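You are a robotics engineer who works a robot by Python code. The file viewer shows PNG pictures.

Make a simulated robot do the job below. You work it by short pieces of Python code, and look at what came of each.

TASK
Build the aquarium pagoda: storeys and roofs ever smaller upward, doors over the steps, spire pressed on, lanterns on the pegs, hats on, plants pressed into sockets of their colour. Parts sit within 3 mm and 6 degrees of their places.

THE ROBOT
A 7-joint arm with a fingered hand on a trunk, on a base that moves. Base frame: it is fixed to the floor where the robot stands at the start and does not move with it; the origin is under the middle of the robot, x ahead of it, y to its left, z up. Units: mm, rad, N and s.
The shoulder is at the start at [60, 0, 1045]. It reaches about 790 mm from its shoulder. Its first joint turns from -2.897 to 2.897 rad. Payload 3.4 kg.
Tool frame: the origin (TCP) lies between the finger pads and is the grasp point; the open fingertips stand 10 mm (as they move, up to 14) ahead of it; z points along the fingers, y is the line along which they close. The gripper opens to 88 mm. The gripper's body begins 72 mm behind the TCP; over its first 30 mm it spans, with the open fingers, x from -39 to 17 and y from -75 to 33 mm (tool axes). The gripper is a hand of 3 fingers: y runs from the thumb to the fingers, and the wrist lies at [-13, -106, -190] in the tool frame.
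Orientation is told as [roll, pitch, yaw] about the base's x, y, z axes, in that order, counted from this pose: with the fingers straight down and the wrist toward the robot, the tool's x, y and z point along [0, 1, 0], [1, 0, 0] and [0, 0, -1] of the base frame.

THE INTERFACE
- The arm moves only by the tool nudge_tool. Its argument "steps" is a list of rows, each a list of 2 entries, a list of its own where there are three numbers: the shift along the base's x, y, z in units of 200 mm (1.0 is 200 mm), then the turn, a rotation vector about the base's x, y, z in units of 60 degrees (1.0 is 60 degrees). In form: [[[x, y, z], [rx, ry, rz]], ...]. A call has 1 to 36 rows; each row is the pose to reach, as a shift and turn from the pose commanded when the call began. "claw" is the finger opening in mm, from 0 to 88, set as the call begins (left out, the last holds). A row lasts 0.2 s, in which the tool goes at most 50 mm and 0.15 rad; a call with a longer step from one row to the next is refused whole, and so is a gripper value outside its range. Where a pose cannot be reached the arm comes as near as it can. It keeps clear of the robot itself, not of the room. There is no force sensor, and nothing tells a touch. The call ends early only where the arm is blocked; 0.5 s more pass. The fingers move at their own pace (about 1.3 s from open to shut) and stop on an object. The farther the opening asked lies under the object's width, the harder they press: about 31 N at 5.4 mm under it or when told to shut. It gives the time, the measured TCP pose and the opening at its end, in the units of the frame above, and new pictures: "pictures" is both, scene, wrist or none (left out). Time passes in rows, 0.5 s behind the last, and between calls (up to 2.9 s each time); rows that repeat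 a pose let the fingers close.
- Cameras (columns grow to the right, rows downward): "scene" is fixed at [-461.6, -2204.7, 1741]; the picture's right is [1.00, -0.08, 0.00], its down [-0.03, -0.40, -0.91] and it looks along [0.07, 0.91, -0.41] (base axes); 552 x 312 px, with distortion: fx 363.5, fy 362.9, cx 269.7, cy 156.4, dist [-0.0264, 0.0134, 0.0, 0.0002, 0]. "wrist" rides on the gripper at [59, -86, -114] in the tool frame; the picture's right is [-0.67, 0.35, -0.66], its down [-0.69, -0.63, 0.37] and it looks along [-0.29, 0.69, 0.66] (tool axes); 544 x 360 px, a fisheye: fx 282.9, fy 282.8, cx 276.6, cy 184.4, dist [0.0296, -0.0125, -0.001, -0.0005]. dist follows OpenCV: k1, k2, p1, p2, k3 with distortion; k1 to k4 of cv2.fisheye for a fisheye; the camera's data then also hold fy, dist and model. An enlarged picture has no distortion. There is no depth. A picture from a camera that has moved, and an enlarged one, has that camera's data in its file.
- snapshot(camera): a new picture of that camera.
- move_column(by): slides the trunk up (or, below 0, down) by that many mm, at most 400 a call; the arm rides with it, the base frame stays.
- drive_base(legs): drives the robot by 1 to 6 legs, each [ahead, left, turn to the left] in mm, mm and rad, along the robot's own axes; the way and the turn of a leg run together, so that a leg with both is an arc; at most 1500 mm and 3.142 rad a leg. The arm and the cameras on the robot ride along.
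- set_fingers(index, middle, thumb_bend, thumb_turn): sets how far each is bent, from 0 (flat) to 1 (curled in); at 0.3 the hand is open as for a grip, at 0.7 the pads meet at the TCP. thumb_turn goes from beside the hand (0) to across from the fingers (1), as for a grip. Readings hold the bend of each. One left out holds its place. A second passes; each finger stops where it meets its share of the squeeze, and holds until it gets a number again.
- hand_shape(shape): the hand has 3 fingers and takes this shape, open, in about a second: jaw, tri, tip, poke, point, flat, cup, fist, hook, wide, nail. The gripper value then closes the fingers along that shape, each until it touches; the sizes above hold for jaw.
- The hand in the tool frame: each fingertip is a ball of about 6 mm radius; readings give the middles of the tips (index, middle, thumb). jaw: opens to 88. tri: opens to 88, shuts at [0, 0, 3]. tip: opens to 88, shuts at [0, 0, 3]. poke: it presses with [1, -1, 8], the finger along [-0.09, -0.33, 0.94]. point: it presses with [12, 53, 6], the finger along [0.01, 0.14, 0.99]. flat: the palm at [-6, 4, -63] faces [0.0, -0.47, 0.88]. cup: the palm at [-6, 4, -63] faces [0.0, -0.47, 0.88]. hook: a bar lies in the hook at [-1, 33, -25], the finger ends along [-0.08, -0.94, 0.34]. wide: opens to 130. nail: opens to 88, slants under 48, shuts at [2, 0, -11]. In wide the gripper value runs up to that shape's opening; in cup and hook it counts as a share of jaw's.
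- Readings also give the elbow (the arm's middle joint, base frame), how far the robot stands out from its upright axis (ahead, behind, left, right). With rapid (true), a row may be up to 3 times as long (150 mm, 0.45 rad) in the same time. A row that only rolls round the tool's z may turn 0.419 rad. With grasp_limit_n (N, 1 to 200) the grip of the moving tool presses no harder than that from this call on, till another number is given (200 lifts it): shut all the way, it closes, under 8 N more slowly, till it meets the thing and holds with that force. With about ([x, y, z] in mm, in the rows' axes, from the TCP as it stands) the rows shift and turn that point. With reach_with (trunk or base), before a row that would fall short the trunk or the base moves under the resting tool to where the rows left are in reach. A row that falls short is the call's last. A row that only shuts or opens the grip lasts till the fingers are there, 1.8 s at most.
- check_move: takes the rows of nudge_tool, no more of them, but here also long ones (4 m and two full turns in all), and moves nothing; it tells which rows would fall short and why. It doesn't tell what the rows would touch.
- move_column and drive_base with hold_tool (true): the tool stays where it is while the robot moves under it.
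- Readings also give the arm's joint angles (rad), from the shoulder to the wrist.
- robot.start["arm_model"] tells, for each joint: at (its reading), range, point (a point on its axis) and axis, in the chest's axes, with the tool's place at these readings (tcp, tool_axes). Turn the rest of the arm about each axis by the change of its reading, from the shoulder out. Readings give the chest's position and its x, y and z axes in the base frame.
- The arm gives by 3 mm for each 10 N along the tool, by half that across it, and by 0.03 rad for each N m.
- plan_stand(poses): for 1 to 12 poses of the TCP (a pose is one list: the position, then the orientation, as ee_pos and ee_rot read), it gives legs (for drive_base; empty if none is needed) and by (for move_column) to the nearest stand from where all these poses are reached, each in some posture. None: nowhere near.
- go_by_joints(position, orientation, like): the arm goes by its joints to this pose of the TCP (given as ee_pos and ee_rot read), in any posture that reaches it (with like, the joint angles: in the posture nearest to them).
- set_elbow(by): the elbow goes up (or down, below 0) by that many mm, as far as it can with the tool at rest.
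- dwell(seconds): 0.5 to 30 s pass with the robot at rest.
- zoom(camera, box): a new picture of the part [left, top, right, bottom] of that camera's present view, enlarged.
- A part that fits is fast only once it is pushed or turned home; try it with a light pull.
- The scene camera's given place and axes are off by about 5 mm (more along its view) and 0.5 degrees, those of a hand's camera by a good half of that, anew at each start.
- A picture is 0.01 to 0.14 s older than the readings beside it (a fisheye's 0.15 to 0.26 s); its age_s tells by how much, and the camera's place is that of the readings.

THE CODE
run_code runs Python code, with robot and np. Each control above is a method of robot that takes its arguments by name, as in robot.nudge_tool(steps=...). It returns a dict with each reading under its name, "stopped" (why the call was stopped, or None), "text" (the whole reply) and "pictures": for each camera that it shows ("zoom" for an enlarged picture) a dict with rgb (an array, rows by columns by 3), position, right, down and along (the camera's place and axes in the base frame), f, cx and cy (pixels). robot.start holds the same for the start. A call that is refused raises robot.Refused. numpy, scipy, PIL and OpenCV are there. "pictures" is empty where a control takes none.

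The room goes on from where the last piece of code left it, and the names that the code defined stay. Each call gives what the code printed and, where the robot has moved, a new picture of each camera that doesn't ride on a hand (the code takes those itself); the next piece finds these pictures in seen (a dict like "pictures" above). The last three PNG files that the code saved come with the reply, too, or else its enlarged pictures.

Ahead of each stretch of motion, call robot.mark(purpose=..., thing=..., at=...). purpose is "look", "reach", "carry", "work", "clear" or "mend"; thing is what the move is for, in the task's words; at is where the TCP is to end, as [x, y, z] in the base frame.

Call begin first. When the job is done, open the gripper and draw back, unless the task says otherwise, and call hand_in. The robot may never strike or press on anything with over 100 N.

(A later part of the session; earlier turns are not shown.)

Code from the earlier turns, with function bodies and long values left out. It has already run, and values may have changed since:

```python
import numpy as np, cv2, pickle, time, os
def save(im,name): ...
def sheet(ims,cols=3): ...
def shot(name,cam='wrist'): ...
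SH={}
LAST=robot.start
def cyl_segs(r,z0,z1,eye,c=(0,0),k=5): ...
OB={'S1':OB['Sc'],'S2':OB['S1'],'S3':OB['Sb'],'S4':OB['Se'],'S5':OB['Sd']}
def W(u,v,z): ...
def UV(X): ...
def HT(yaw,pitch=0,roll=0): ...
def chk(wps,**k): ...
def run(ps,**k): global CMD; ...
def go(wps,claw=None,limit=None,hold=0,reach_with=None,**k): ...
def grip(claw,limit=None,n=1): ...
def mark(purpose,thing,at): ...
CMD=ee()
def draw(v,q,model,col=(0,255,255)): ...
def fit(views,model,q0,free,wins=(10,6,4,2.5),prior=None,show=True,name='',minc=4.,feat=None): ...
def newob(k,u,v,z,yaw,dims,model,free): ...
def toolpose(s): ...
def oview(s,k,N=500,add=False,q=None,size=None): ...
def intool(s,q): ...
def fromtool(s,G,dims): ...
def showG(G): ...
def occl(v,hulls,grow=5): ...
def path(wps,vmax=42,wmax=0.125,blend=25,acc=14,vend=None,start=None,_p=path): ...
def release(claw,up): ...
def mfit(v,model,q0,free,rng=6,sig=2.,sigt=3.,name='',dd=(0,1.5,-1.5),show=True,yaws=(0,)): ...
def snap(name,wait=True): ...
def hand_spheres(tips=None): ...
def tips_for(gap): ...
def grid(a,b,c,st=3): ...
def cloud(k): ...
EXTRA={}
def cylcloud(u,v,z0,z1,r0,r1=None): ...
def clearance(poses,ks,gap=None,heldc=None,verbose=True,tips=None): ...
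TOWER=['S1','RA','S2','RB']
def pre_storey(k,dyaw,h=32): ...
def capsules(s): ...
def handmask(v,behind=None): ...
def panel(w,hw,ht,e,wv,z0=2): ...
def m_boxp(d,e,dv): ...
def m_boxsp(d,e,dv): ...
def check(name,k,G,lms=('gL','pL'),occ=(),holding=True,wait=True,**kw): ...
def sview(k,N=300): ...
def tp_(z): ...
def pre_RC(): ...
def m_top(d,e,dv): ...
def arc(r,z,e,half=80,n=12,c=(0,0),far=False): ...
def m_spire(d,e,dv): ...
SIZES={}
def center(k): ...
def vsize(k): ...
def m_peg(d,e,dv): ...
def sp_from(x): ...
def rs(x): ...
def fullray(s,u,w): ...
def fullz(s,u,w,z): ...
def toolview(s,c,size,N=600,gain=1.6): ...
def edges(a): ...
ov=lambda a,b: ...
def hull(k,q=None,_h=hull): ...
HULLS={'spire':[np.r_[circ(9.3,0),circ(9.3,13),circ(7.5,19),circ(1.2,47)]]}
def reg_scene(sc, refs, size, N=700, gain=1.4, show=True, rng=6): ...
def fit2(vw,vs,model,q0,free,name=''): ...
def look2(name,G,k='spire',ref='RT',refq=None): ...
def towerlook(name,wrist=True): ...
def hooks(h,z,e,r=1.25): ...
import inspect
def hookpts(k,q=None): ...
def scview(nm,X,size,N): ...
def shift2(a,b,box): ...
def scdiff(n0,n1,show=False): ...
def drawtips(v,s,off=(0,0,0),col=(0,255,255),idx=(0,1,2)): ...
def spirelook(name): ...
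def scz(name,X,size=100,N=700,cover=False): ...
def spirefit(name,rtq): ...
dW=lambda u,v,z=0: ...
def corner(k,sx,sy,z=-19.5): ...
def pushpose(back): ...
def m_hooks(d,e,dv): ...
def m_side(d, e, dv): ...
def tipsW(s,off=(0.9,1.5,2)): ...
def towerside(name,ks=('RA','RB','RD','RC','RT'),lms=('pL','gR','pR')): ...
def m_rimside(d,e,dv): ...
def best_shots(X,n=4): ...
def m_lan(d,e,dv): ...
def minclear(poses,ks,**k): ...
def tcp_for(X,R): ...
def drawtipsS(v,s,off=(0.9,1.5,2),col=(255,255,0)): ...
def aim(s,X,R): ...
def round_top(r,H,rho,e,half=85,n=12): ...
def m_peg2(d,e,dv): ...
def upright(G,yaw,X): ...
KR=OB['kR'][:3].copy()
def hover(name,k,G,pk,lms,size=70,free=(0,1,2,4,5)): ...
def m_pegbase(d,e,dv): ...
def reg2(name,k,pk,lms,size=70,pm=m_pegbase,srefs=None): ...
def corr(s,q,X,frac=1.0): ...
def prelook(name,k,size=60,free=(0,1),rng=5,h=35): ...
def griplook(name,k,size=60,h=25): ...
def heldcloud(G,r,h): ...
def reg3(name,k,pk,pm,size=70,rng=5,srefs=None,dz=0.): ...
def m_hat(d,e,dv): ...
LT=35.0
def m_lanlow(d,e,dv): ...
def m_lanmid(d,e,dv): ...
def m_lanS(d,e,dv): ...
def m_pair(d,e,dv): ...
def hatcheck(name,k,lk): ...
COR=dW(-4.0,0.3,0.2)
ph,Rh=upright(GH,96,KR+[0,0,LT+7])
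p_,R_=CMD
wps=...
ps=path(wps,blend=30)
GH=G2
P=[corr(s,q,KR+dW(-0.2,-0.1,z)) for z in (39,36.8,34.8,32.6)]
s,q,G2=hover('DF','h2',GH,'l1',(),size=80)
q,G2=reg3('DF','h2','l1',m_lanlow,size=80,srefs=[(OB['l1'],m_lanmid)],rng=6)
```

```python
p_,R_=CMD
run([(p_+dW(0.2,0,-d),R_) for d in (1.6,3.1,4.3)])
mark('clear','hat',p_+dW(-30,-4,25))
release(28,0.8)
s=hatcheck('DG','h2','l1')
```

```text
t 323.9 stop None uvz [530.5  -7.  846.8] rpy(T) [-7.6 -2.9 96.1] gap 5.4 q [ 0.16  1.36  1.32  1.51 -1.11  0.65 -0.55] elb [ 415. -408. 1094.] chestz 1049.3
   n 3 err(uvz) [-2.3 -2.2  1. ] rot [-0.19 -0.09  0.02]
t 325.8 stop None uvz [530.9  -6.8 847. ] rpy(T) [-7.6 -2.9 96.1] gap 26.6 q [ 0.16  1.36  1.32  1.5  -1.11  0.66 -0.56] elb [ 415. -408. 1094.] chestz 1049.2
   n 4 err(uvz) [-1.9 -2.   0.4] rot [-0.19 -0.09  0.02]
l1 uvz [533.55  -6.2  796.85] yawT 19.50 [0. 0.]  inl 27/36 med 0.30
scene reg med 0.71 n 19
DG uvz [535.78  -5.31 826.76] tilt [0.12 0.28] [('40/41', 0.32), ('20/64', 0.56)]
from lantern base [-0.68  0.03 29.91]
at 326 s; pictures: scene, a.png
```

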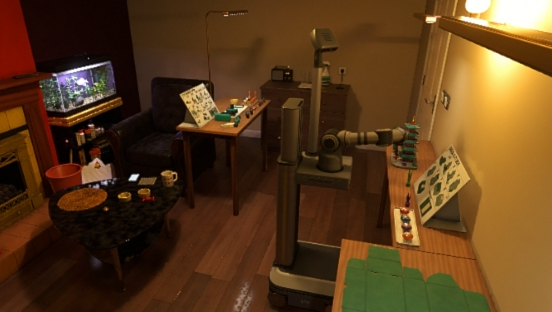

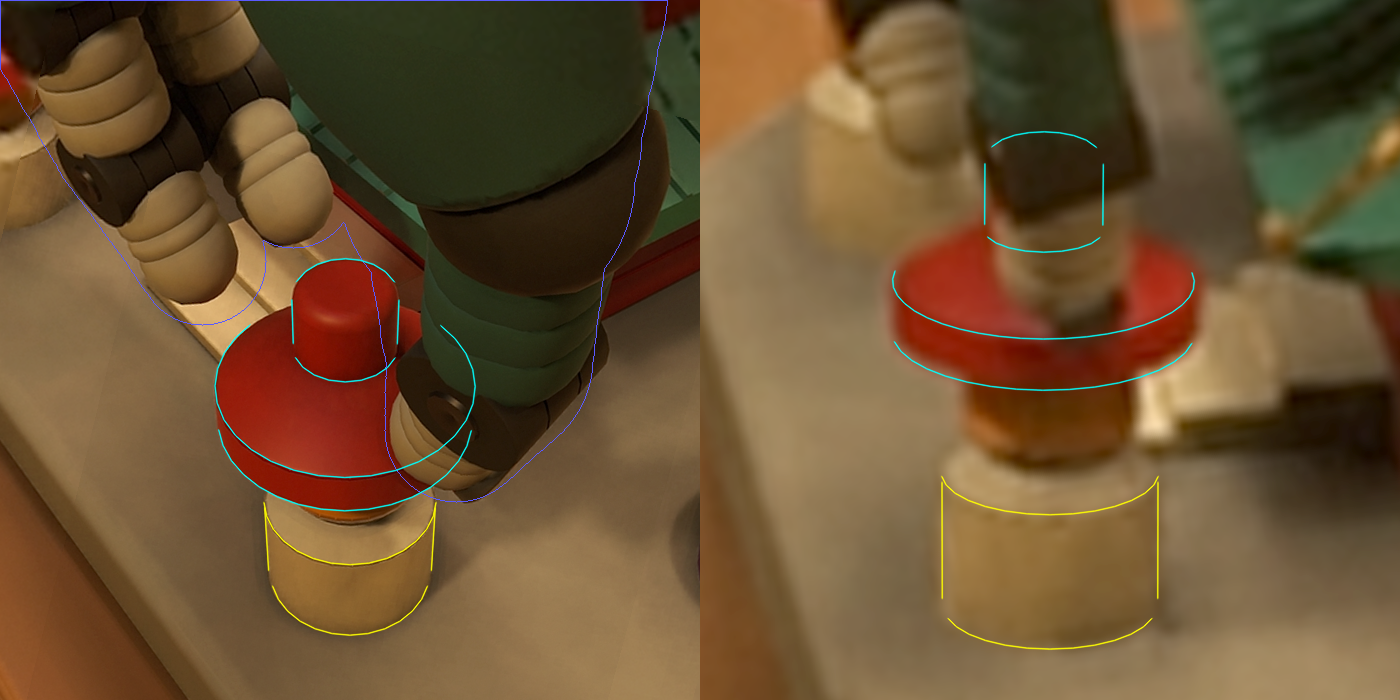

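```python
EXTRA['l1']=np.vstack([cylcloud(*UV(KR)[:2],797,828,10.8),cylcloud(*UV(KR)[:2],827,833,15),cylcloud(*UV(KR)[:2],833,838,15,6),cylcloud(*UV(KR)[:2],838,847,6)])
def m_pot(d,e,dv):
    r,H,rho=d[:3]
    top=round_top(r,H,rho,e,half=88,n=16); top=top[:5]+top[-5:]
    return arc(r-0.15,0.1,e,80,16)+cyl_segs(r,1.5,H-rho-0.5,e,k=7)+top
vs=[]
PL={}
for k,(u,v),nm in (('g1',(592,-290),'DB'),('p1',(573,-517),'DB'),('p2',(708,-214),'DB'),('g1',(592,-290),'AG'),('p2',(708,-214),'AP'),('g2',(545,490),'CT')):
    newob(k,u,v,779.4,0,[10.7,22,1.5],m_pot,[0,1]); SIZES[k]=(11,50)
    HULLS[k]=[np.array([[10.7*np.cos(a),10.7*np.sin(a),z] for a in np.linspace(0,6.28,16) for z in (0,22)])]
    v_=oview(SH[nm],k,500); v_.mask=np.zeros((500,500),bool)
    try:
        q=mfit(v_,m_pot,OB[k].copy(),[0,1],rng=6,show=False); q,O=fit([v_],m_pot,q,[0,1,6,7],wins=(16,10,6,4,2.5),show=False); draw(v_,q,m_pot)
        print(k,nm,UV(q).round(2),q[6:].round(2),np.median(abs(O[0].res(q))).round(2)); PL.setdefault(k,q)
    except Exception as e: print(k,e)
    vs.append(v_)
save(sheet(vs),'a.png')
v1=SH['CJ'].view(OB['gR'][:3],40,700,gain=1.6); v2=SH['CC'].view(OB['gL'][:3],40,700,gain=1.6)
for v_,k in ((v1,'gR'),(v2,'gL')):
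    for r,z in ((11.3,-1),(11.3,-9)):
        v_.line(np.array([OB[k][:3]+[r*np.cos(a),r*np.sin(a),z] for a in np.linspace(0,6.283,40)]),(0,255,255) if z>-5 else (255,255,0))
save(sheet([v1,v2]),'b.png')
```

```text
g1 DB [ 590.13 -291.88  779.4 ] [10.79 21.86  1.5 ] 0.23
POOR  0.57
p1 DB [ 569.71 -517.42  779.4 ] [10.86 21.93  1.5 ] 0.2
POOR  0.4
p2 DB [ 702.85 -211.33  779.4 ] [10.84 20.97  1.5 ] 0.3
POOR  0.48
g1 AG [ 591.96 -289.37  779.4 ] [10.84 22.04  1.5 ] 0.19
p2 AP [ 701.59 -210.78  779.4 ] [10.75 21.61  1.5 ] 0.29
POOR  0.12
g2 CT [541.78 489.34 779.4 ] [      19.31 -2697686.17        1.5 ] 0.11
at 326 s; pictures: a.png, b.png
```

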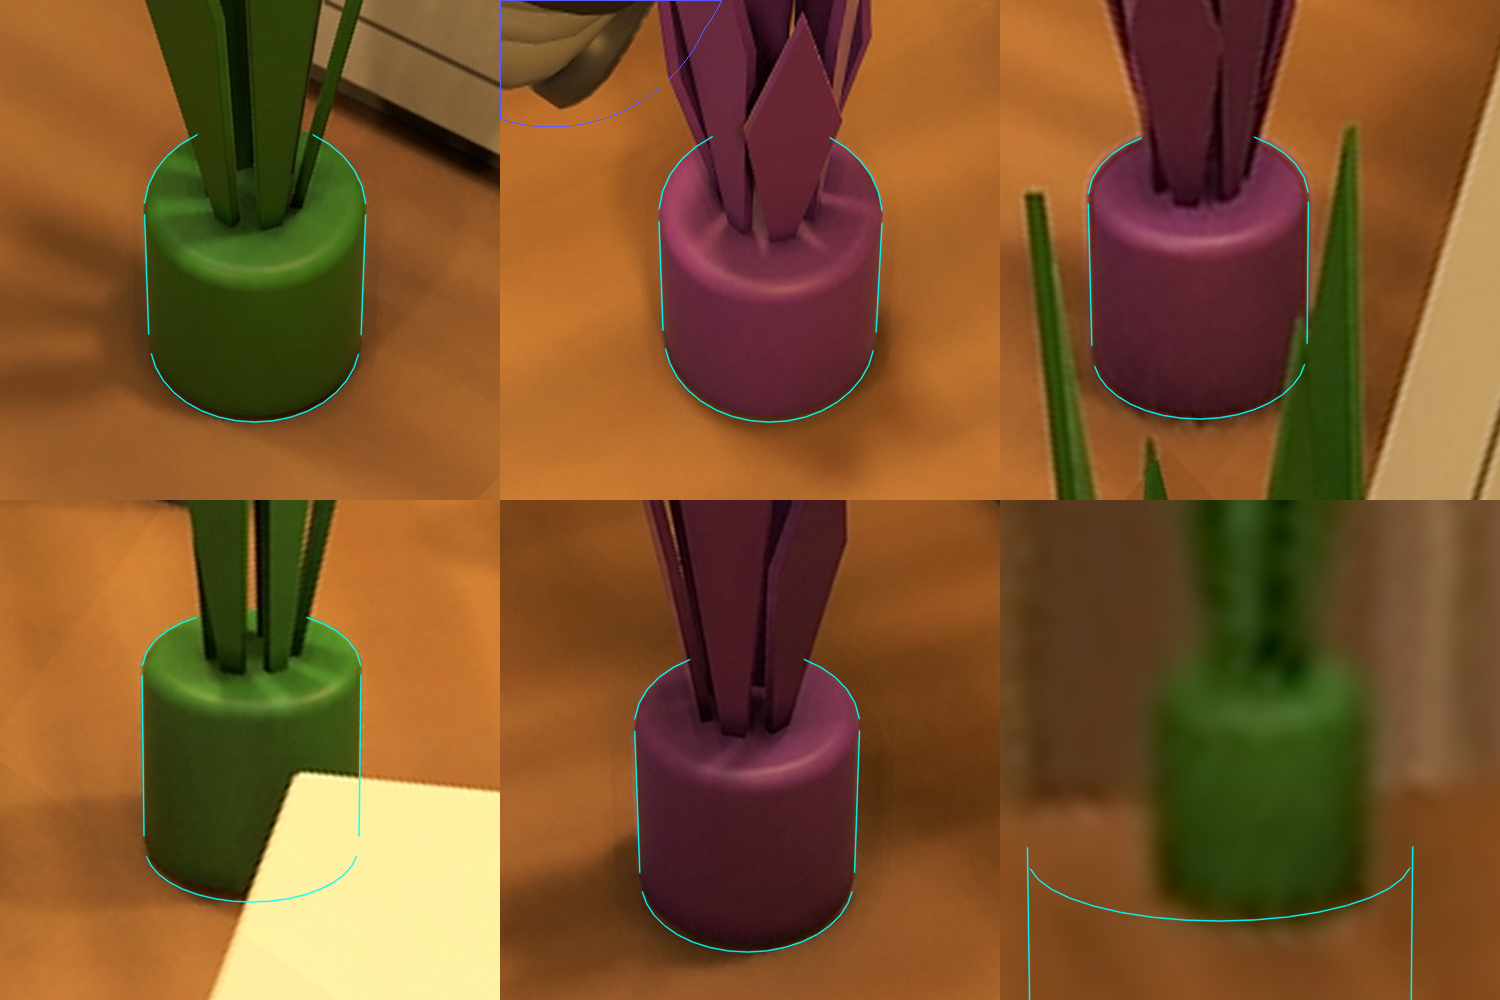

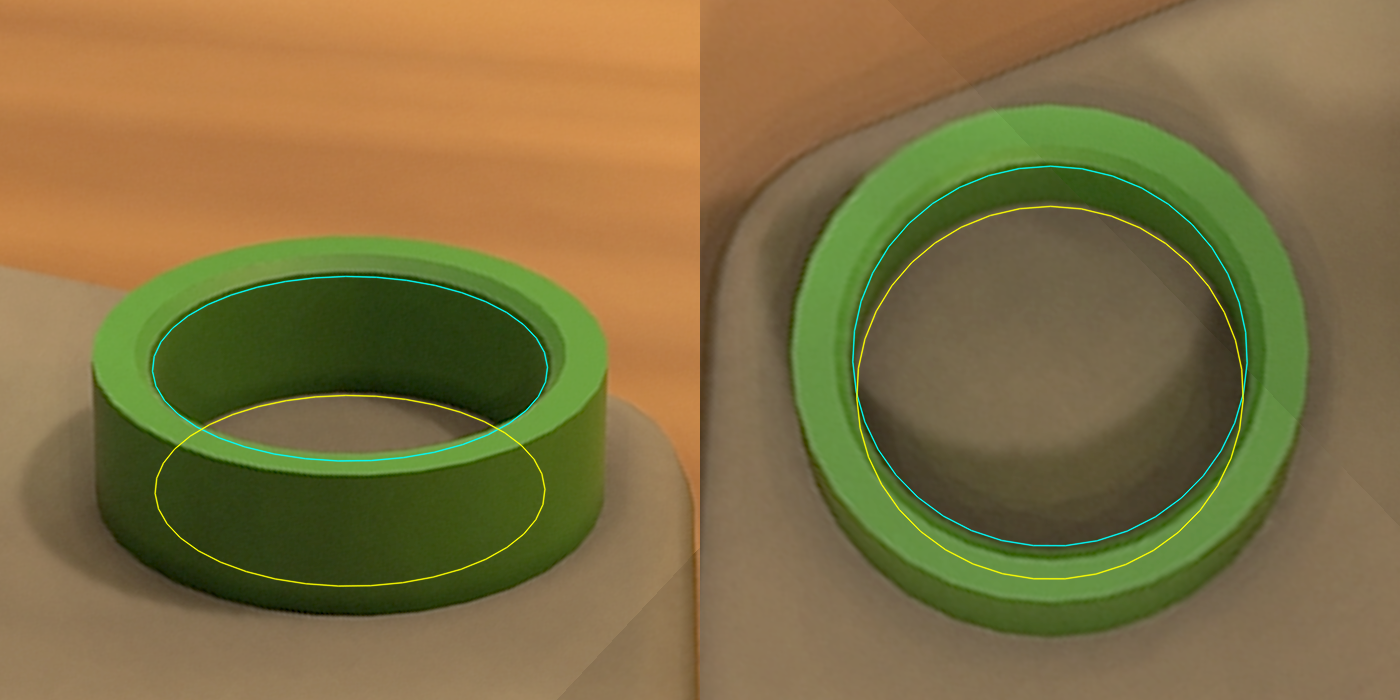

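```python
PD=[10.8,21.9,1.6]
for k,uv in dict(g1=(590.1,-291.9),p1=(569.7,-517.4),p2=(702.5,-211.5),g2=(545,490)).items(): OB[k]=np.r_[W(*uv,779.4),0,0,0,PD]
def plantcloud(u,v,z,green):
    return np.vstack([cylcloud(u,v,z,z+22,10.8),cylcloud(u,v,z+22,z+(100 if green else 70),4.5,17 if green else 12),cylcloud(u,v,z+(100 if green else 70),z+(122 if green else 88),17 if green else 12)])
for k in ('g1','p1','p2','g2'): EXTRA[k]=plantcloud(*UV(OB[k]),k[0]=='g')
SK={k:np.r_[OB[k][:2],796.85] for k in ('gR','pR','gL','pL')}
for k in SK: EXTRA['in_'+k]=plantcloud(*UV(SK[k]),k[0]=='g')
EXTRA['tray']=np.array([W(u,v,795) for u in np.arange(505,603,6) for v in np.arange(-865,-539,6)])
def scan_(X,rol,yaws,ks,sh,zs=(15.5,30,45)):
    for yaw in yaws:
        R=HT(yaw,0,rol); r=clearance([(tcp_for(X+[0,0,z],R),R) for z in zs],ks,gap=32,verbose=False); r.pop('table'); key=min(r,key=lambda x:r[x][0]); w=UV(tcp_for(X+[0,0,16],R)+R@[-13,-106,-190])
        print('   yaw %4d %5.1f %-6s %-6s wrist'%(yaw,r[key][0],key,r[key][1]),w.round(),round(np.linalg.norm(w-sh)))
shd=np.array([156,-401,1047])
print('gR'); scan_(SK['gR'],34,(-45,-30,-15,0,15),TOWER+['l1','p2'],shd)
print('pR after gR'); scan_(SK['pR'],32,(-60,-45,-30,-15,0,15),TOWER+['l1','in_gR'],shd)
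print('gR after pR'); scan_(SK['gR'],34,(-30,-15,0,15,30),TOWER+['l1','p2','in_pR'],shd)
print('g1'); scan_(OB['g1'][:3],34,(-75,-60,-45,-30,-15,0),['board'],shd)
print('p1'); scan_(OB['p1'][:3],32,(-90,-75,-60,-45,-30,-15,0),['board','eggs','tray'],shd)
print('p2'); scan_(OB['p2'][:3],-35,(-15,0,15,30,45,60),['board']+TOWER+['in_gR','in_pR'],shd)
```

```text
gR
   yaw  -45 -15.1 RC     cam    wrist [485. -49. 967.] 489
   yaw  -30  -4.2 RC     cam    wrist [493. -89. 967.] 466
   yaw  -15  18.4 RC     cam    wrist [ 511. -127.  967.] 456
   yaw    0  27.1 RA     finger wrist [ 539. -159.  967.] 460
   yaw   15  21.7 RA     finger wrist [ 573. -182.  967.] 478
pR after gR
   yaw  -60   9.4 l1     finger wrist [436.  -6. 971.] 490
   yaw  -45  10.9 l1     finger wrist [432. -46. 971.] 456
   yaw  -30  14.5 l1     finger wrist [438. -86. 971.] 429
   yaw  -15  12.1 in_gR  finger wrist [ 455. -123.  971.] 415
   yaw    0   3.3 in_gR  finger wrist [ 481. -155.  971.] 415
   yaw   15  -2.6 in_gR  finger wrist [ 514. -178.  971.] 428
gR after pR
   yaw  -30  -4.2 RC     cam    wrist [493. -89. 967.] 466
   yaw  -15   6.5 in_pR  finger wrist [ 511. -127.  967.] 456
   yaw    0  12.7 in_pR  finger wrist [ 539. -159.  967.] 460
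   yaw   15  17.8 in_pR  finger wrist [ 573. -182.  967.] 478
   yaw   30  16.6 RA     finger wrist [ 612. -196.  967.] 507
g1
   yaw  -75  25.0 board  finger wrist [ 448. -220.  949.] 357
   yaw  -60  20.7 board  finger wrist [ 434. -259.  949.] 327
   yaw  -45  17.4 board  finger wrist [ 431. -301.  949.] 308
   yaw  -30  15.2 board  finger wrist [ 438. -342.  949.] 305
   yaw  -15  11.4 board  finger wrist [ 457. -379.  949.] 317
   yaw    0   7.0 board  finger wrist [ 484. -411.  949.] 342
p1
   yaw  -90  -5.2 tray   finger wrist [ 456. -411.  953.] 314
   yaw  -75  -4.8 eggs   finger wrist [ 432. -444.  953.] 295
   yaw  -60  -6.4 eggs   finger wrist [ 418. -482.  953.] 290
   yaw  -45  -6.7 eggs   finger wrist [ 414. -523.  953.] 300
   yaw  -30  -6.5 eggs   finger wrist [ 421. -563.  953.] 324
   yaw  -15  -6.5 eggs   finger wrist [ 438. -600.  953.] 357
   yaw    0   1.6 eggs   finger wrist [ 463. -631.  953.] 395
p2
   yaw  -15 -10.9 in_gR  cam    wrist [626. -86. 962.] 572
   yaw    0  16.3 in_pR  cam    wrist [ 596. -111.  962.] 534
   yaw   15  35.2 board  finger wrist [ 574. -141.  962.] 499
   yaw   30  30.1 board  finger wrist [ 560. -177.  962.] 470
   yaw   45  25.9 board  finger wrist [ 556. -215.  962.] 449
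   yaw   60  22.6 board  finger wrist [ 562. -253.  962.] 440
at 326 s; pictures: none, as the robot has not moved
```

```python
print('p1 +'); scan_(OB['p1'][:3],32,(-135,-120,-105,15,30,45),['board','eggs','tray'],shd)
print('p1 -'); scan_(OB['p1'][:3],-35,(-15,0,15,30,45),['board','eggs','tray'],shd)
print('p2 +'); scan_(OB['p2'][:3],32,(-135,-120,-105,-90,-75,-60,-45),['board']+TOWER+['in_gR'],shd)
shl=np.array([160,130,1047])
print('pL'); scan_(SK['pL'],-35,(-15,0,15,30,45,60),TOWER+['l2'],shl)
print('gL after pL'); scan_(SK['gL'],-40,(-30,-15,0,15,30),TOWER+['l2','in_pL'],shl)
print('g2'); scan_(OB['g2'][:3],-40,(0,15,30,45,60,75),['l2'],shl)
```

```text
p1 +
   yaw -135   0.9 tray   finger wrist [ 564. -362.  953.] 421
   yaw -120  -0.5 tray   finger wrist [ 524. -369.  953.] 382
   yaw -105  -4.2 tray   finger wrist [ 487. -385.  953.] 345
   yaw   15   4.7 eggs   finger wrist [ 496. -655.  953.] 435
   yaw   30   1.4 eggs   finger wrist [ 534. -669.  953.] 473
   yaw   45   0.1 eggs   finger wrist [ 575. -673.  953.] 508
p1 -
   yaw  -15   7.1 tray   finger wrist [ 493. -392.  962.] 348
   yaw    0  12.3 tray   finger wrist [ 463. -416.  962.] 319
   yaw   15  11.9 tray   finger wrist [ 441. -447.  962.] 301
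   yaw   30   6.8 tray   finger wrist [ 427. -483.  962.] 296
   yaw   45   1.9 tray   finger wrist [ 423. -521.  962.] 305
p2 +
   yaw -135   5.0 in_gR  wrist  wrist [697. -56. 953.] 649
   yaw -120 -10.7 in_gR  wrist  wrist [657. -63. 953.] 612
   yaw -105  -0.4 in_gR  wrist  wrist [620. -79. 953.] 572
   yaw  -90   2.9 board  finger wrist [ 589. -105.  953.] 533
   yaw  -75  -1.5 board  finger wrist [ 565. -138.  953.] 495
   yaw  -60  -7.1 board  palm   wrist [ 551. -176.  953.] 464
   yaw  -45 -10.3 board  palm   wrist [ 547. -217.  953.] 442
pL
   yaw  -15  19.1 RA     finger wrist [506. 261. 979.] 376
   yaw    0  24.4 RA     finger wrist [476. 237. 979.] 341
   yaw   15  21.3 l2     finger wrist [453. 206. 979.] 311
   yaw   30  16.7 l2     finger wrist [440. 171. 979.] 291
   yaw   45  11.7 l2     finger wrist [436. 133. 979.] 284
   yaw   60   7.6 l2     finger wrist [442.  95. 979.] 292
gL after pL
   yaw  -30  13.9 RA     finger wrist [606. 291. 970.] 480
   yaw  -15  18.2 RA     finger wrist [567. 277. 970.] 440
   yaw    0  15.5 in_pL  finger wrist [534. 253. 970.] 401
   yaw   15  10.2 in_pL  finger wrist [508. 222. 970.] 368
   yaw   30   2.1 in_pL  finger wrist [491. 185. 970.] 344
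g2
   yaw    0 223.0 wall   finger wrist [439. 605. 952.] 559
   yaw   15 228.5 wall   finger wrist [413. 574. 952.] 519
   yaw   30 236.1 wall   finger wrist [395. 537. 952.] 479
   yaw   45 242.1 wall   finger wrist [388. 496. 952.] 442
   yaw   60 247.0 wall   finger wrist [392. 455. 952.] 411
   yaw   75 251.7 wall   finger wrist [406. 417. 952.] 390
at 326 s; pictures: none, as the robot has not moved
```

```python
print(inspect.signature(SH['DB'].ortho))
sc=shot('S_M','scene'); sc.fix=SH['S_BZ'].fix; sc.add(W(560,-570,800),180); sc.add(W(700,-230,830),220)
vs=[SH['DB'].view(W(560,-570,795),170,700,gain=1.3),sc.view(W(560,-570,800),170,700,gain=1.3),SH['DB'].view(W(690,-230,810),200,700,gain=1.3),SH['CI'].view(W(700,-230,810),260,700,gain=1.3)]
for v in vs[:2]:
    v.line(np.array([W(505,-700,795),W(505,-540,795),W(602,-540,795),W(602,-700,795)]),(0,255,255))
for v in vs[2:]:
    v.line(np.array([W(624,-400,780),W(624,-256,780),W(779,-256,1043)]),(0,255,255))
save(sheet(vs,cols=2),'a.png'); VV=vs
```

```text
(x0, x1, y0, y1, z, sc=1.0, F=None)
at 326 s; pictures: a.png
```

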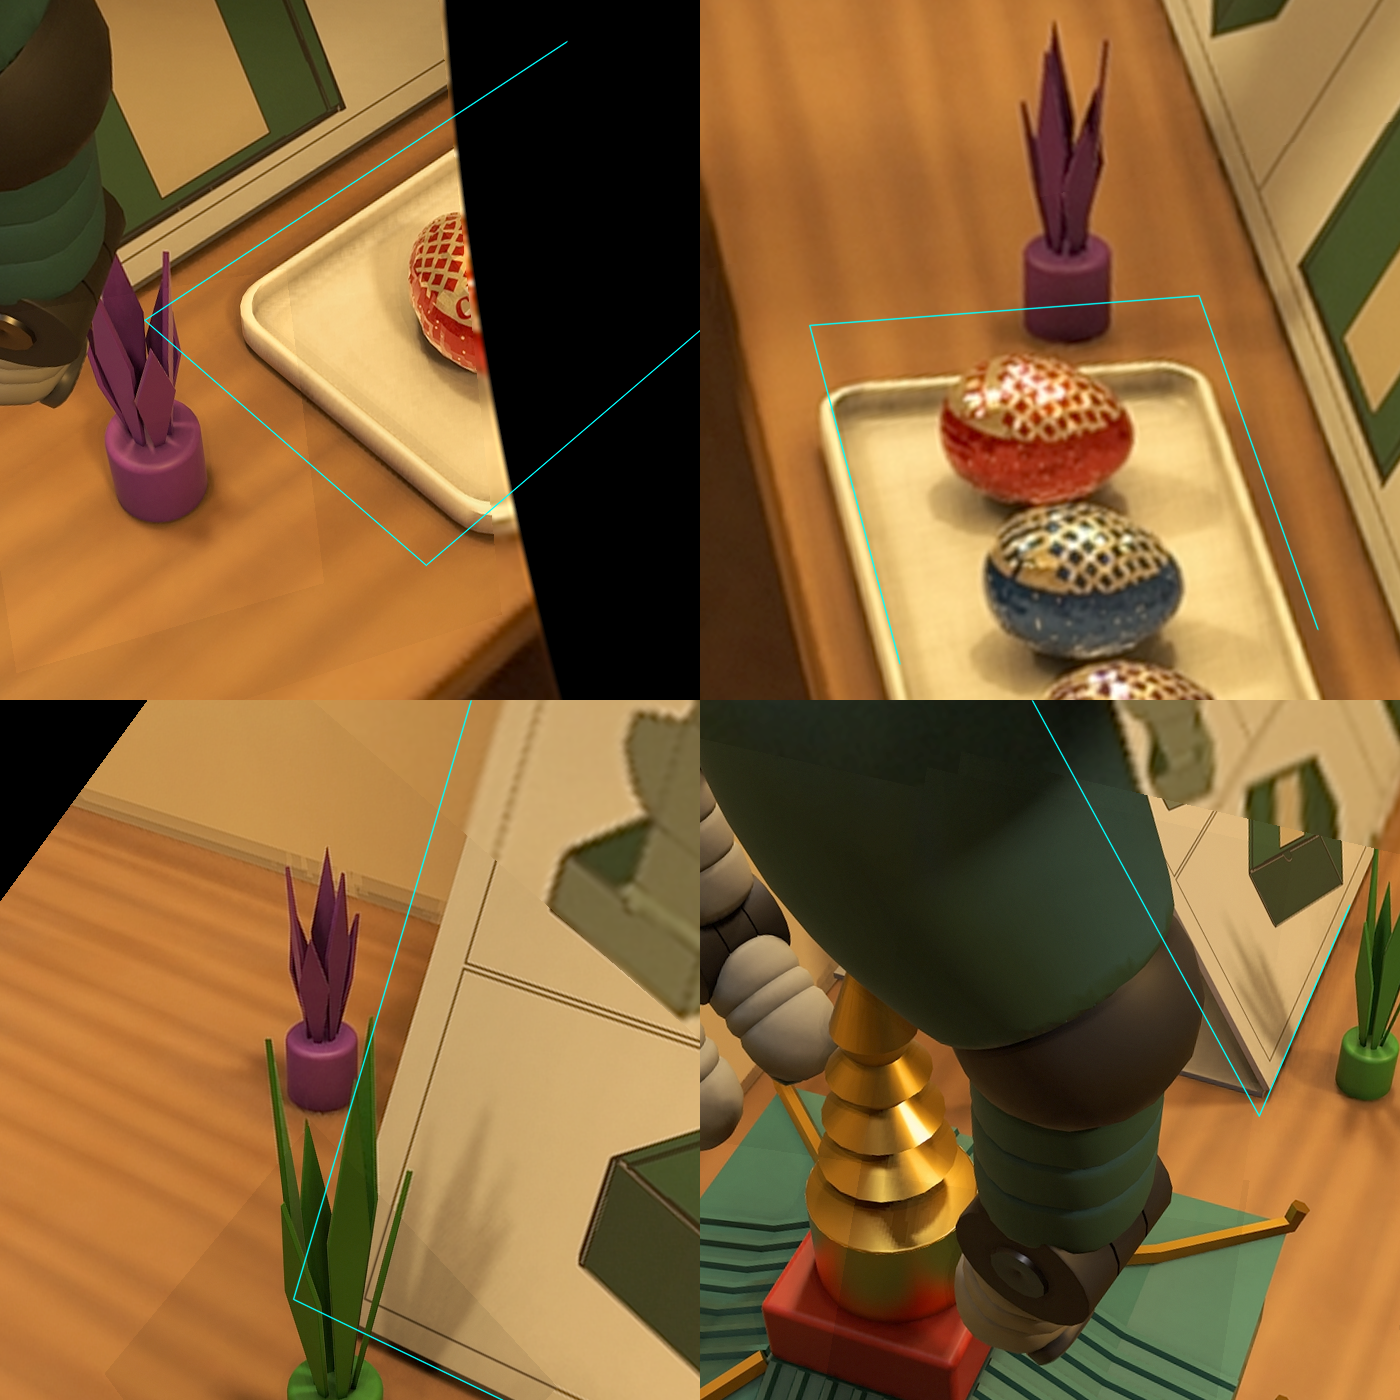

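```python
v0,v1,v2,v3=VV
for z in (786,789,792):
    print(z,[UV(v0.onz(a,b,z)).round() for a,b in ((243,322),(350,415),(470,515),(350,222))],[UV(v1.onz(a,b,z)).round() for a,b in ((180,381),(450,364),(125,420),(520,400))])
print('egg',UV(v1.onz(337,428,800.5)).round(),UV(v1.onz(383,580,800.5)).round(),'pot',UV(v1.onz(367,325,779.4)).round(),'egg left edge DB',UV(v0.onz(408,280,803)).round())
print('board corner',UV(v2.onz(358,640,779.4)).round(),UV(v3.onz(566,397,779.4)).round())
def onplane(v,a,b):
    X0=W(624,0,779.4); n=np.cross(dW(0,1,0),dW(155,0,263.6)); P1=v.onz(a,b,780); P2=v.onz(a,b,900); t=((X0-P1)@n)/((P2-P1)@n); return UV(P1+(P2-P1)*t).round()
print([onplane(v2,a,b) for a,b in ((400,425),(460,160),(500,5))],[onplane(v3,a,b) for a,b in ((500,270),(470,200))])
```

```text
786 [array([ 591., -562.,  786.]), array([ 550., -561.,  786.]), array([ 511., -561.,  786.]), array([ 598., -607.,  786.])] [array([ 520., -555.,  786.]), array([ 587., -556.,  786.]), array([ 505., -571.,  786.]), array([ 601., -577.,  786.])]
789 [array([ 589., -560.,  789.]), array([ 549., -559.,  789.]), array([ 510., -559.,  789.]), array([ 596., -605.,  789.])] [array([ 520., -560.,  789.]), array([ 586., -562.,  789.]), array([ 504., -577.,  789.]), array([ 600., -582.,  789.])]
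792 [array([ 587., -559.,  792.]), array([ 547., -558.,  792.]), array([ 508., -558.,  792.]), array([ 594., -603.,  792.])] [array([ 519., -565.,  792.]), array([ 585., -567.,  792.]), array([ 503., -582.,  792.]), array([ 599., -587.,  792.])]
egg [ 551. -608.  800.] [ 551. -679.  800.] pot [ 572. -522.  779.] egg left edge DB [ 561. -591.  803.]
board corner [ 622. -278.  779.] [ 624. -267.  779.]
[array([ 651., -271.,  826.]), array([ 685., -265.,  883.]), array([ 704., -264.,  916.])] [array([ 656., -268.,  833.]), array([ 670., -273.,  858.])]
at 326 s; pictures: none, as the robot has not moved
```

```python
EXTRA['tray']=np.array([W(u,v,790) for u in np.arange(503,603,4) for v in np.arange(-865,-556,4)])
eg=[]
for vc in (-606,-677,-748,-819):
    for th in np.linspace(0,np.pi/2,7):
        for ph_ in np.linspace(0,2*np.pi,28): eg.append(W(551+25*np.cos(th)*np.cos(ph_),vc+20*np.cos(th)*np.sin(ph_),801+20*np.sin(th)))
EXTRA['eggs']=np.array(eg)
B=np.array([UV(x) for x in EXTRA['board']]); B[:,1]=np.minimum(B[:,1],-263); EXTRA['board']=np.array([W(*b) for b in B])
print('p1 +'); scan_(OB['p1'][:3],32,(-90,-60,-45,-30,-15,0,15),['board','eggs','tray'],shd)
print('p2 +'); scan_(OB['p2'][:3],32,(-105,-90,-75),['board']+TOWER+['in_gR'],shd)
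print('p2 -'); scan_(OB['p2'][:3],-35,(15,30,45),['board']+TOWER+['in_gR','in_pR'],shd)
```

```text
p1 +
   yaw  -90   8.1 tray   finger wrist [ 456. -411.  953.] 314
   yaw  -60   6.2 tray   finger wrist [ 418. -482.  953.] 290
   yaw  -45   7.4 tray   finger wrist [ 414. -523.  953.] 300
   yaw  -30  10.0 tray   finger wrist [ 421. -563.  953.] 324
   yaw  -15  14.3 tray   finger wrist [ 438. -600.  953.] 357
   yaw    0  20.5 tray   finger wrist [ 463. -631.  953.] 395
   yaw   15  21.9 board  finger wrist [ 496. -655.  953.] 435
p2 +
   yaw -105  -0.4 in_gR  wrist  wrist [620. -79. 953.] 572
   yaw  -90   9.0 board  finger wrist [ 589. -105.  953.] 533
   yaw  -75   5.4 board  finger wrist [ 565. -138.  953.] 495
p2 -
   yaw   15  41.6 in_pR  cam    wrist [ 574. -141.  962.] 499
   yaw   30  36.6 board  finger wrist [ 560. -177.  962.] 470
   yaw   45  32.4 board  finger wrist [ 556. -215.  962.] 449
at 326 s; pictures: none, as the robot has not moved
```

```python
RG=HT(-32,0,34); XG=OB['g1'][:3]+[0,0,15.8]; pgr=tcp_for(XG,RG)
p_,R_=CMD
wps=[(p_+dW(-28,-3,22),R_),(W(505,-90,905),HT(70,0,0)),(W(560,-230,950),HT(5,0,20)),(W(560,-342,925),HT(-25,0,31)),(pgr-RG[:,2]*70,RG),(pgr-RG[:,2]*26,RG)]
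ps=path(wps,blend=25); print(len(ps),[round(np.linalg.norm(UV(p+R@[-13,-106,-190])-shd)) for p,R in ps])
clearance(ps,TOWER+['board','g1','p1','p2','l1'],gap=36)
for d in (26,13,0): print(d,clearance([(pgr-RG[:,2]*d,RG)],['g1','board'],gap=36,verbose=False))
chk(wps+[(pgr,RG)])
```

```text
24 [460, 439, 422, 407, 393, 382, 372, 362, 354, 347, 340, 335, 331, 328, 322, 306, 291, 278, 267, 261, 267, 279, 287, 288]
clear: {'g1': (12.4, 'finger', 23), 'l1': (14.2, 'finger', 0), 'table': (27.4, 'finger', 23), 'RD': (27.8, 'palm', 0), 'RB': (31.5, 'finger', 0), 'board': (31.6, 'finger', 23), 'RA': (31.8, 'finger', 0), 'RC': (41.6, 'flange', 0)}
26 {'g1': (12.4, 'finger', 0), 'board': (31.6, 'finger', 0), 'wall': (197.7, 'finger', 0), 'table': (27.4, 'finger', 0)}
13 {'g1': (9.2, 'finger', 0), 'board': (22.9, 'finger', 0), 'wall': (193.9, 'finger', 0), 'table': (16.6, 'finger', 0)}
0 {'g1': (7.3, 'finger', 0), 'board': (14.2, 'finger', 0), 'wall': (190.0, 'finger', 0), 'table': (5.8, 'finger', 0)}
25 rows: every row is in reach
fingertips at the last pose, as now bent (base frame): [[472.0, -485.0, 799.0], [463.0, -493.0, 790.0], [444.0, -457.0, 797.0]]
at 326 s; pictures: scene
```

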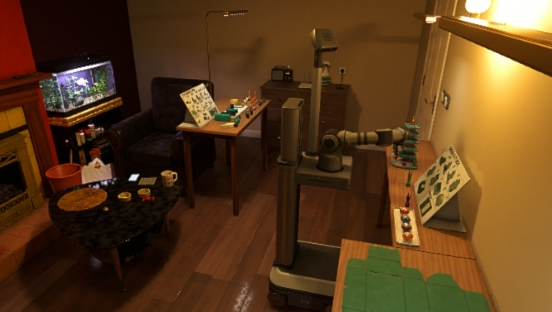

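```python
mark('reach','green plant',pgr)
go(wps,blend=25,acc=9,claw=37)
s,q=prelook('DH','g1',size=70,h=30,rng=6)
s.add(q[:3]+[0,0,70],150); save(sheet([s.view(q[:3]+[0,0,55],170,700,gain=1.4)]),'b.png')
```

```text
t 332.4 stop None uvz [ 580.  -308.2  821.7] rpy(T) [ 34.   -0.2 -32. ] gap 35.0 q [ 0.35  0.58  0.52  2.36  0.34 -0.63  0.37] elb [ 319. -438. 1249.] chestz 1046.8
   n 26 err(uvz) [-1.  -2.3  1.3] rot [-0.06 -0.16 -0.01]
DH:g1 uvz [ 591.32 -290.7   779.4 ] yawT 19.50 [0. 0.]  inl 19/31 med 0.54
scene reg med 0.53 n 23
tool-cmd [-1.49  0.43  0.1 ]
at 333 s; pictures: scene, a.png, b.png
```

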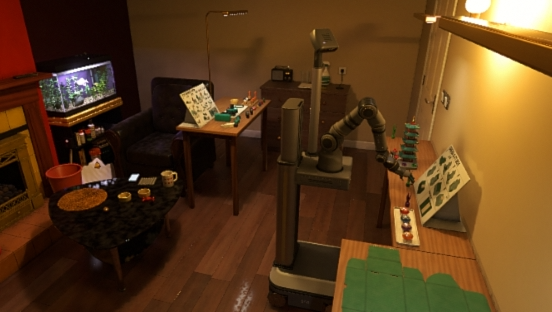

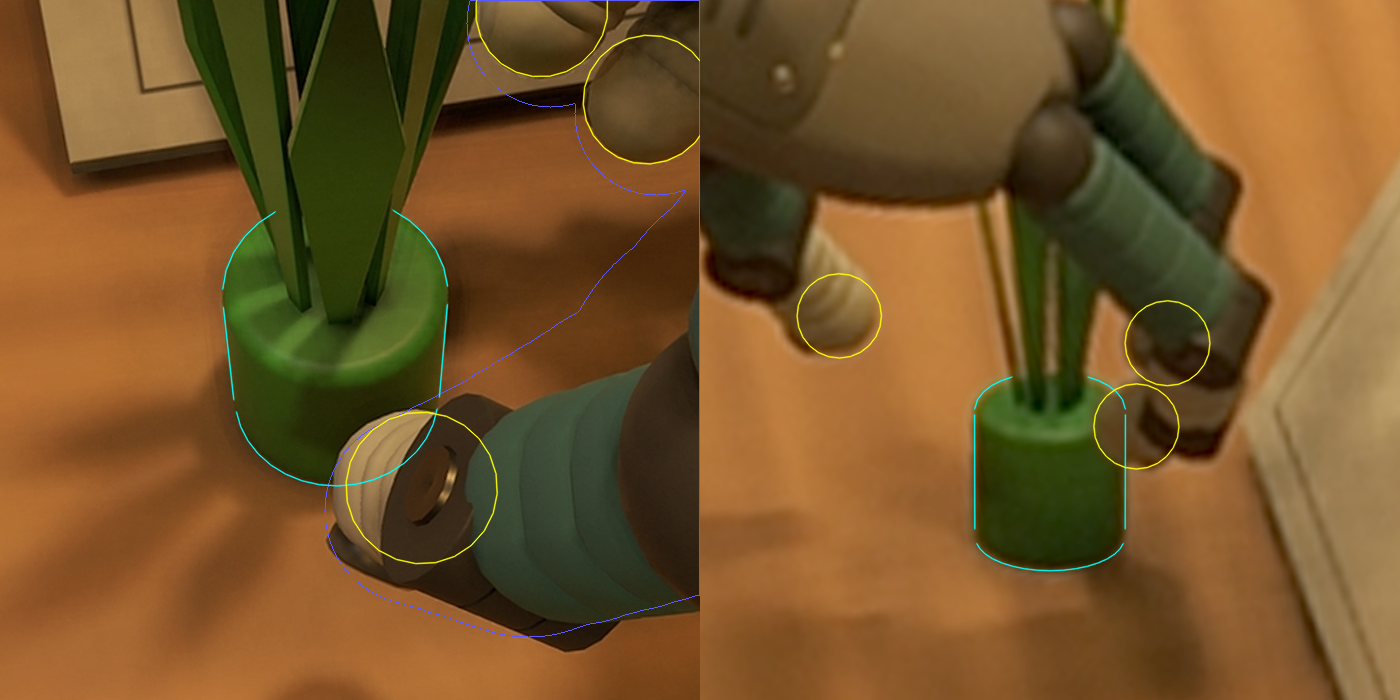

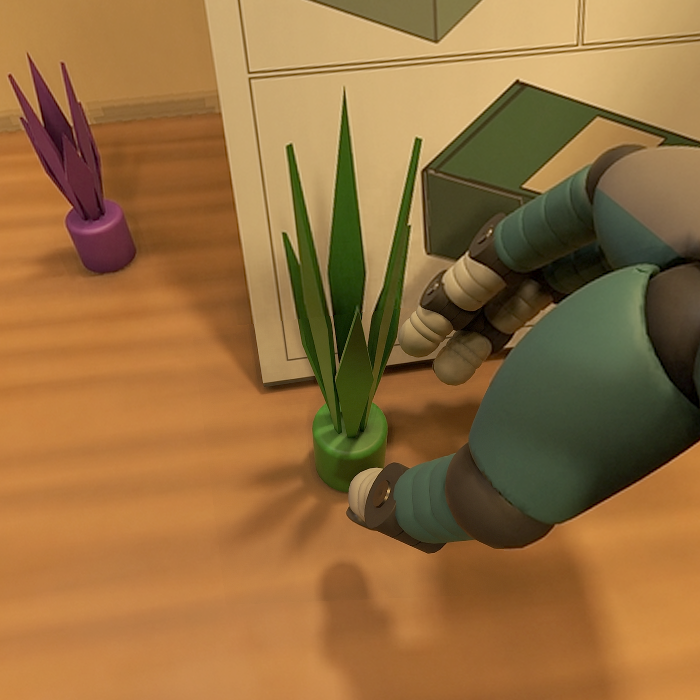

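```python
OB['g1']=q.copy(); XG=q[:3]+[0,0,15.8]; pl=aim(s,XG,RG)+dW(0.4,0); print(UV(pl-CMD[0]))
mark('reach','green plant',pl)
go([(pl-RG[:,2]*10,RG),(pl,RG)],vmax=9,acc=5,blend=4)
s=snap('DI'); v=oview(s,'g1',700,add=True,size=70); occl(v,[]); q=mfit(v,m_pot,OB['g1'].copy(),[0,1],rng=3,name='g1'); drawtips(v,s,(0.9,1.5,1),(255,255,0))
scz('DI',q[:3]+[0,0,20],90); sc=SH['S_DI']; sc.fix=SH['S_DH'].fix; v3=sc.view(q[:3]+[0,0,20],90,700,gain=1.4); draw(v3,OB['g1'],m_pot); drawtipsS(v3,s,(0.9,1.5,1))
save(sheet([v,v3]),'a.png')
for t in tipsW(s,(0.9,1.5,1)): print(UV(t-q[:3]).round(1))
tp,tR=toolpose(s); print('pot axis at grip height in tool',(tR.T@(q[:3]+[0,0,15.8]-tp)).round(2))
```

```text
[ 10.82  13.1  -21.65]
t 334.3 stop None uvz [ 589.9 -294.8  799.5] rpy(T) [ 34.   -0.2 -32. ] gap 35.0 q [ 0.29  0.69  0.5   2.28  0.36 -0.68  0.34] elb [ 344. -436. 1233.] chestz 1046.8
   n 5 err(uvz) [-1.9 -2.   0.7] rot [-0.06 -0.16 -0.01]
g1 uvz [ 590.81 -290.87  779.4 ] yawT 19.50 [0. 0.]  inl 16/18 med 0.21
[24.4 -9.7 17.6]
[ 18.5 -19.2   9.5]
[-19.7  11.1  15.3]
pot axis at grip height in tool [ 0.77 -0.54  3.51]
at 335 s; pictures: scene, a.png
```

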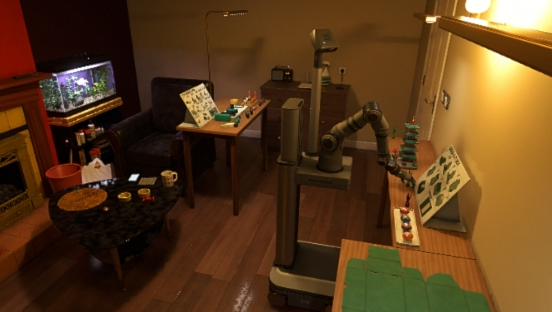

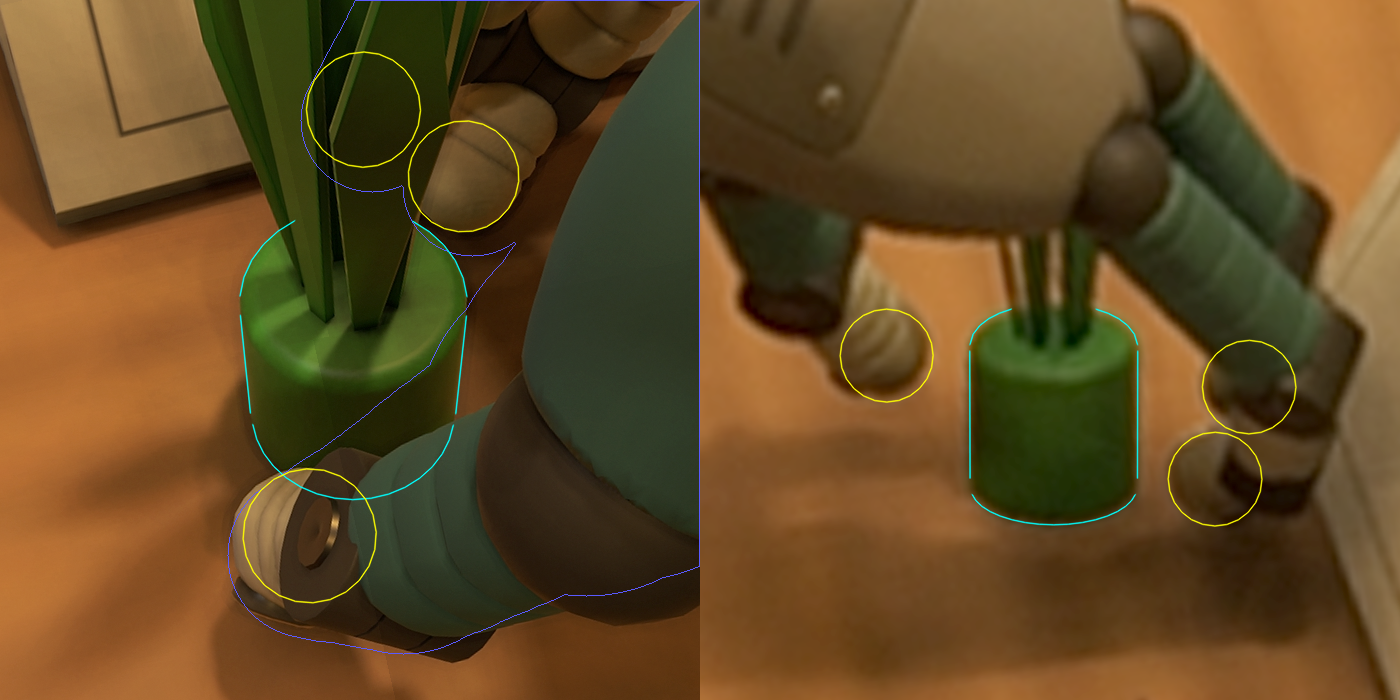

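```python
OB['g1']=q.copy(); q_pre=q.copy(); s_pre=s
s.add(q[:3]+[0,0,80],130)
grip(17,10)
def m_pot2(d,e,dv): return m_pot(d,e,dv)
def potlook(name,k,scfix,size=70,G=None):
    s=snap(name); s.holding=True; print(LAST['finger_gap'],LAST['fingertips'])
    if G is not None: OB[k]=fromtool(s,G,OB[k][6:])
    vw=oview(s,k,700,add=True,size=size); occl(vw,[]); s.add(OB[k][:3]+[0,0,80],130)
    scz(name,OB[k][:3]+[0,0,15],90); sc=SH['S_'+name]; sc.fix=scfix; vs_=sc.view(OB[k][:3]+[0,0,12],70,700,gain=1.4); vs_.mask=np.zeros((700,700),bool)
    return s,vw,vs_
s,vw,vs_=potlook('DJ','g1',SH['S_DH'].fix)
q=fit2(vw,vs_,m_pot,OB['g1'].copy(),[0,1,2,4,5],'g1'); GPL=intool(s,q); showG(GPL)
save(sheet([vw,vs_]),'a.png')
save(sheet([s_pre.view(q_pre[:3]+[0,0,60],150,700,gain=1.4),s.view(q_pre[:3]+[0,0,60],150,700,gain=1.4)]),'b.png')
```

```text
t 336.4 stop None uvz [ 590.1 -294.8  799.5] rpy(T) [ 34.   -0.2 -32. ] gap 17.6 q [ 0.29  0.69  0.5   2.28  0.36 -0.68  0.34] elb [ 344. -436. 1233.] chestz 1046.8
   n 1 err(uvz) [-1.8 -2.1  0.7] rot [-0.06 -0.16 -0.01]
   tips [[5.2, 12.5, 3.1], [-8.8, 13.3, 3.5], [0.5, -14.4, 2.0]] bend [0.63, 0.64, 0.61, 1.0]
17.1 [[5.2, 12.5, 3.1], [-8.8, 13.3, 3.5], [0.6, -15.9, 2.2]]
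g1 uvz [ 591.85 -291.22  779.48] tilt [ 0.75 -2.76] [('13/15', 0.39), ('17/40', 0.29)]
in tool [-7.87  0.51 16.65] rot [ 56.16 -19.91  25.11]
at 337 s; pictures: scene, a.png, b.png
```

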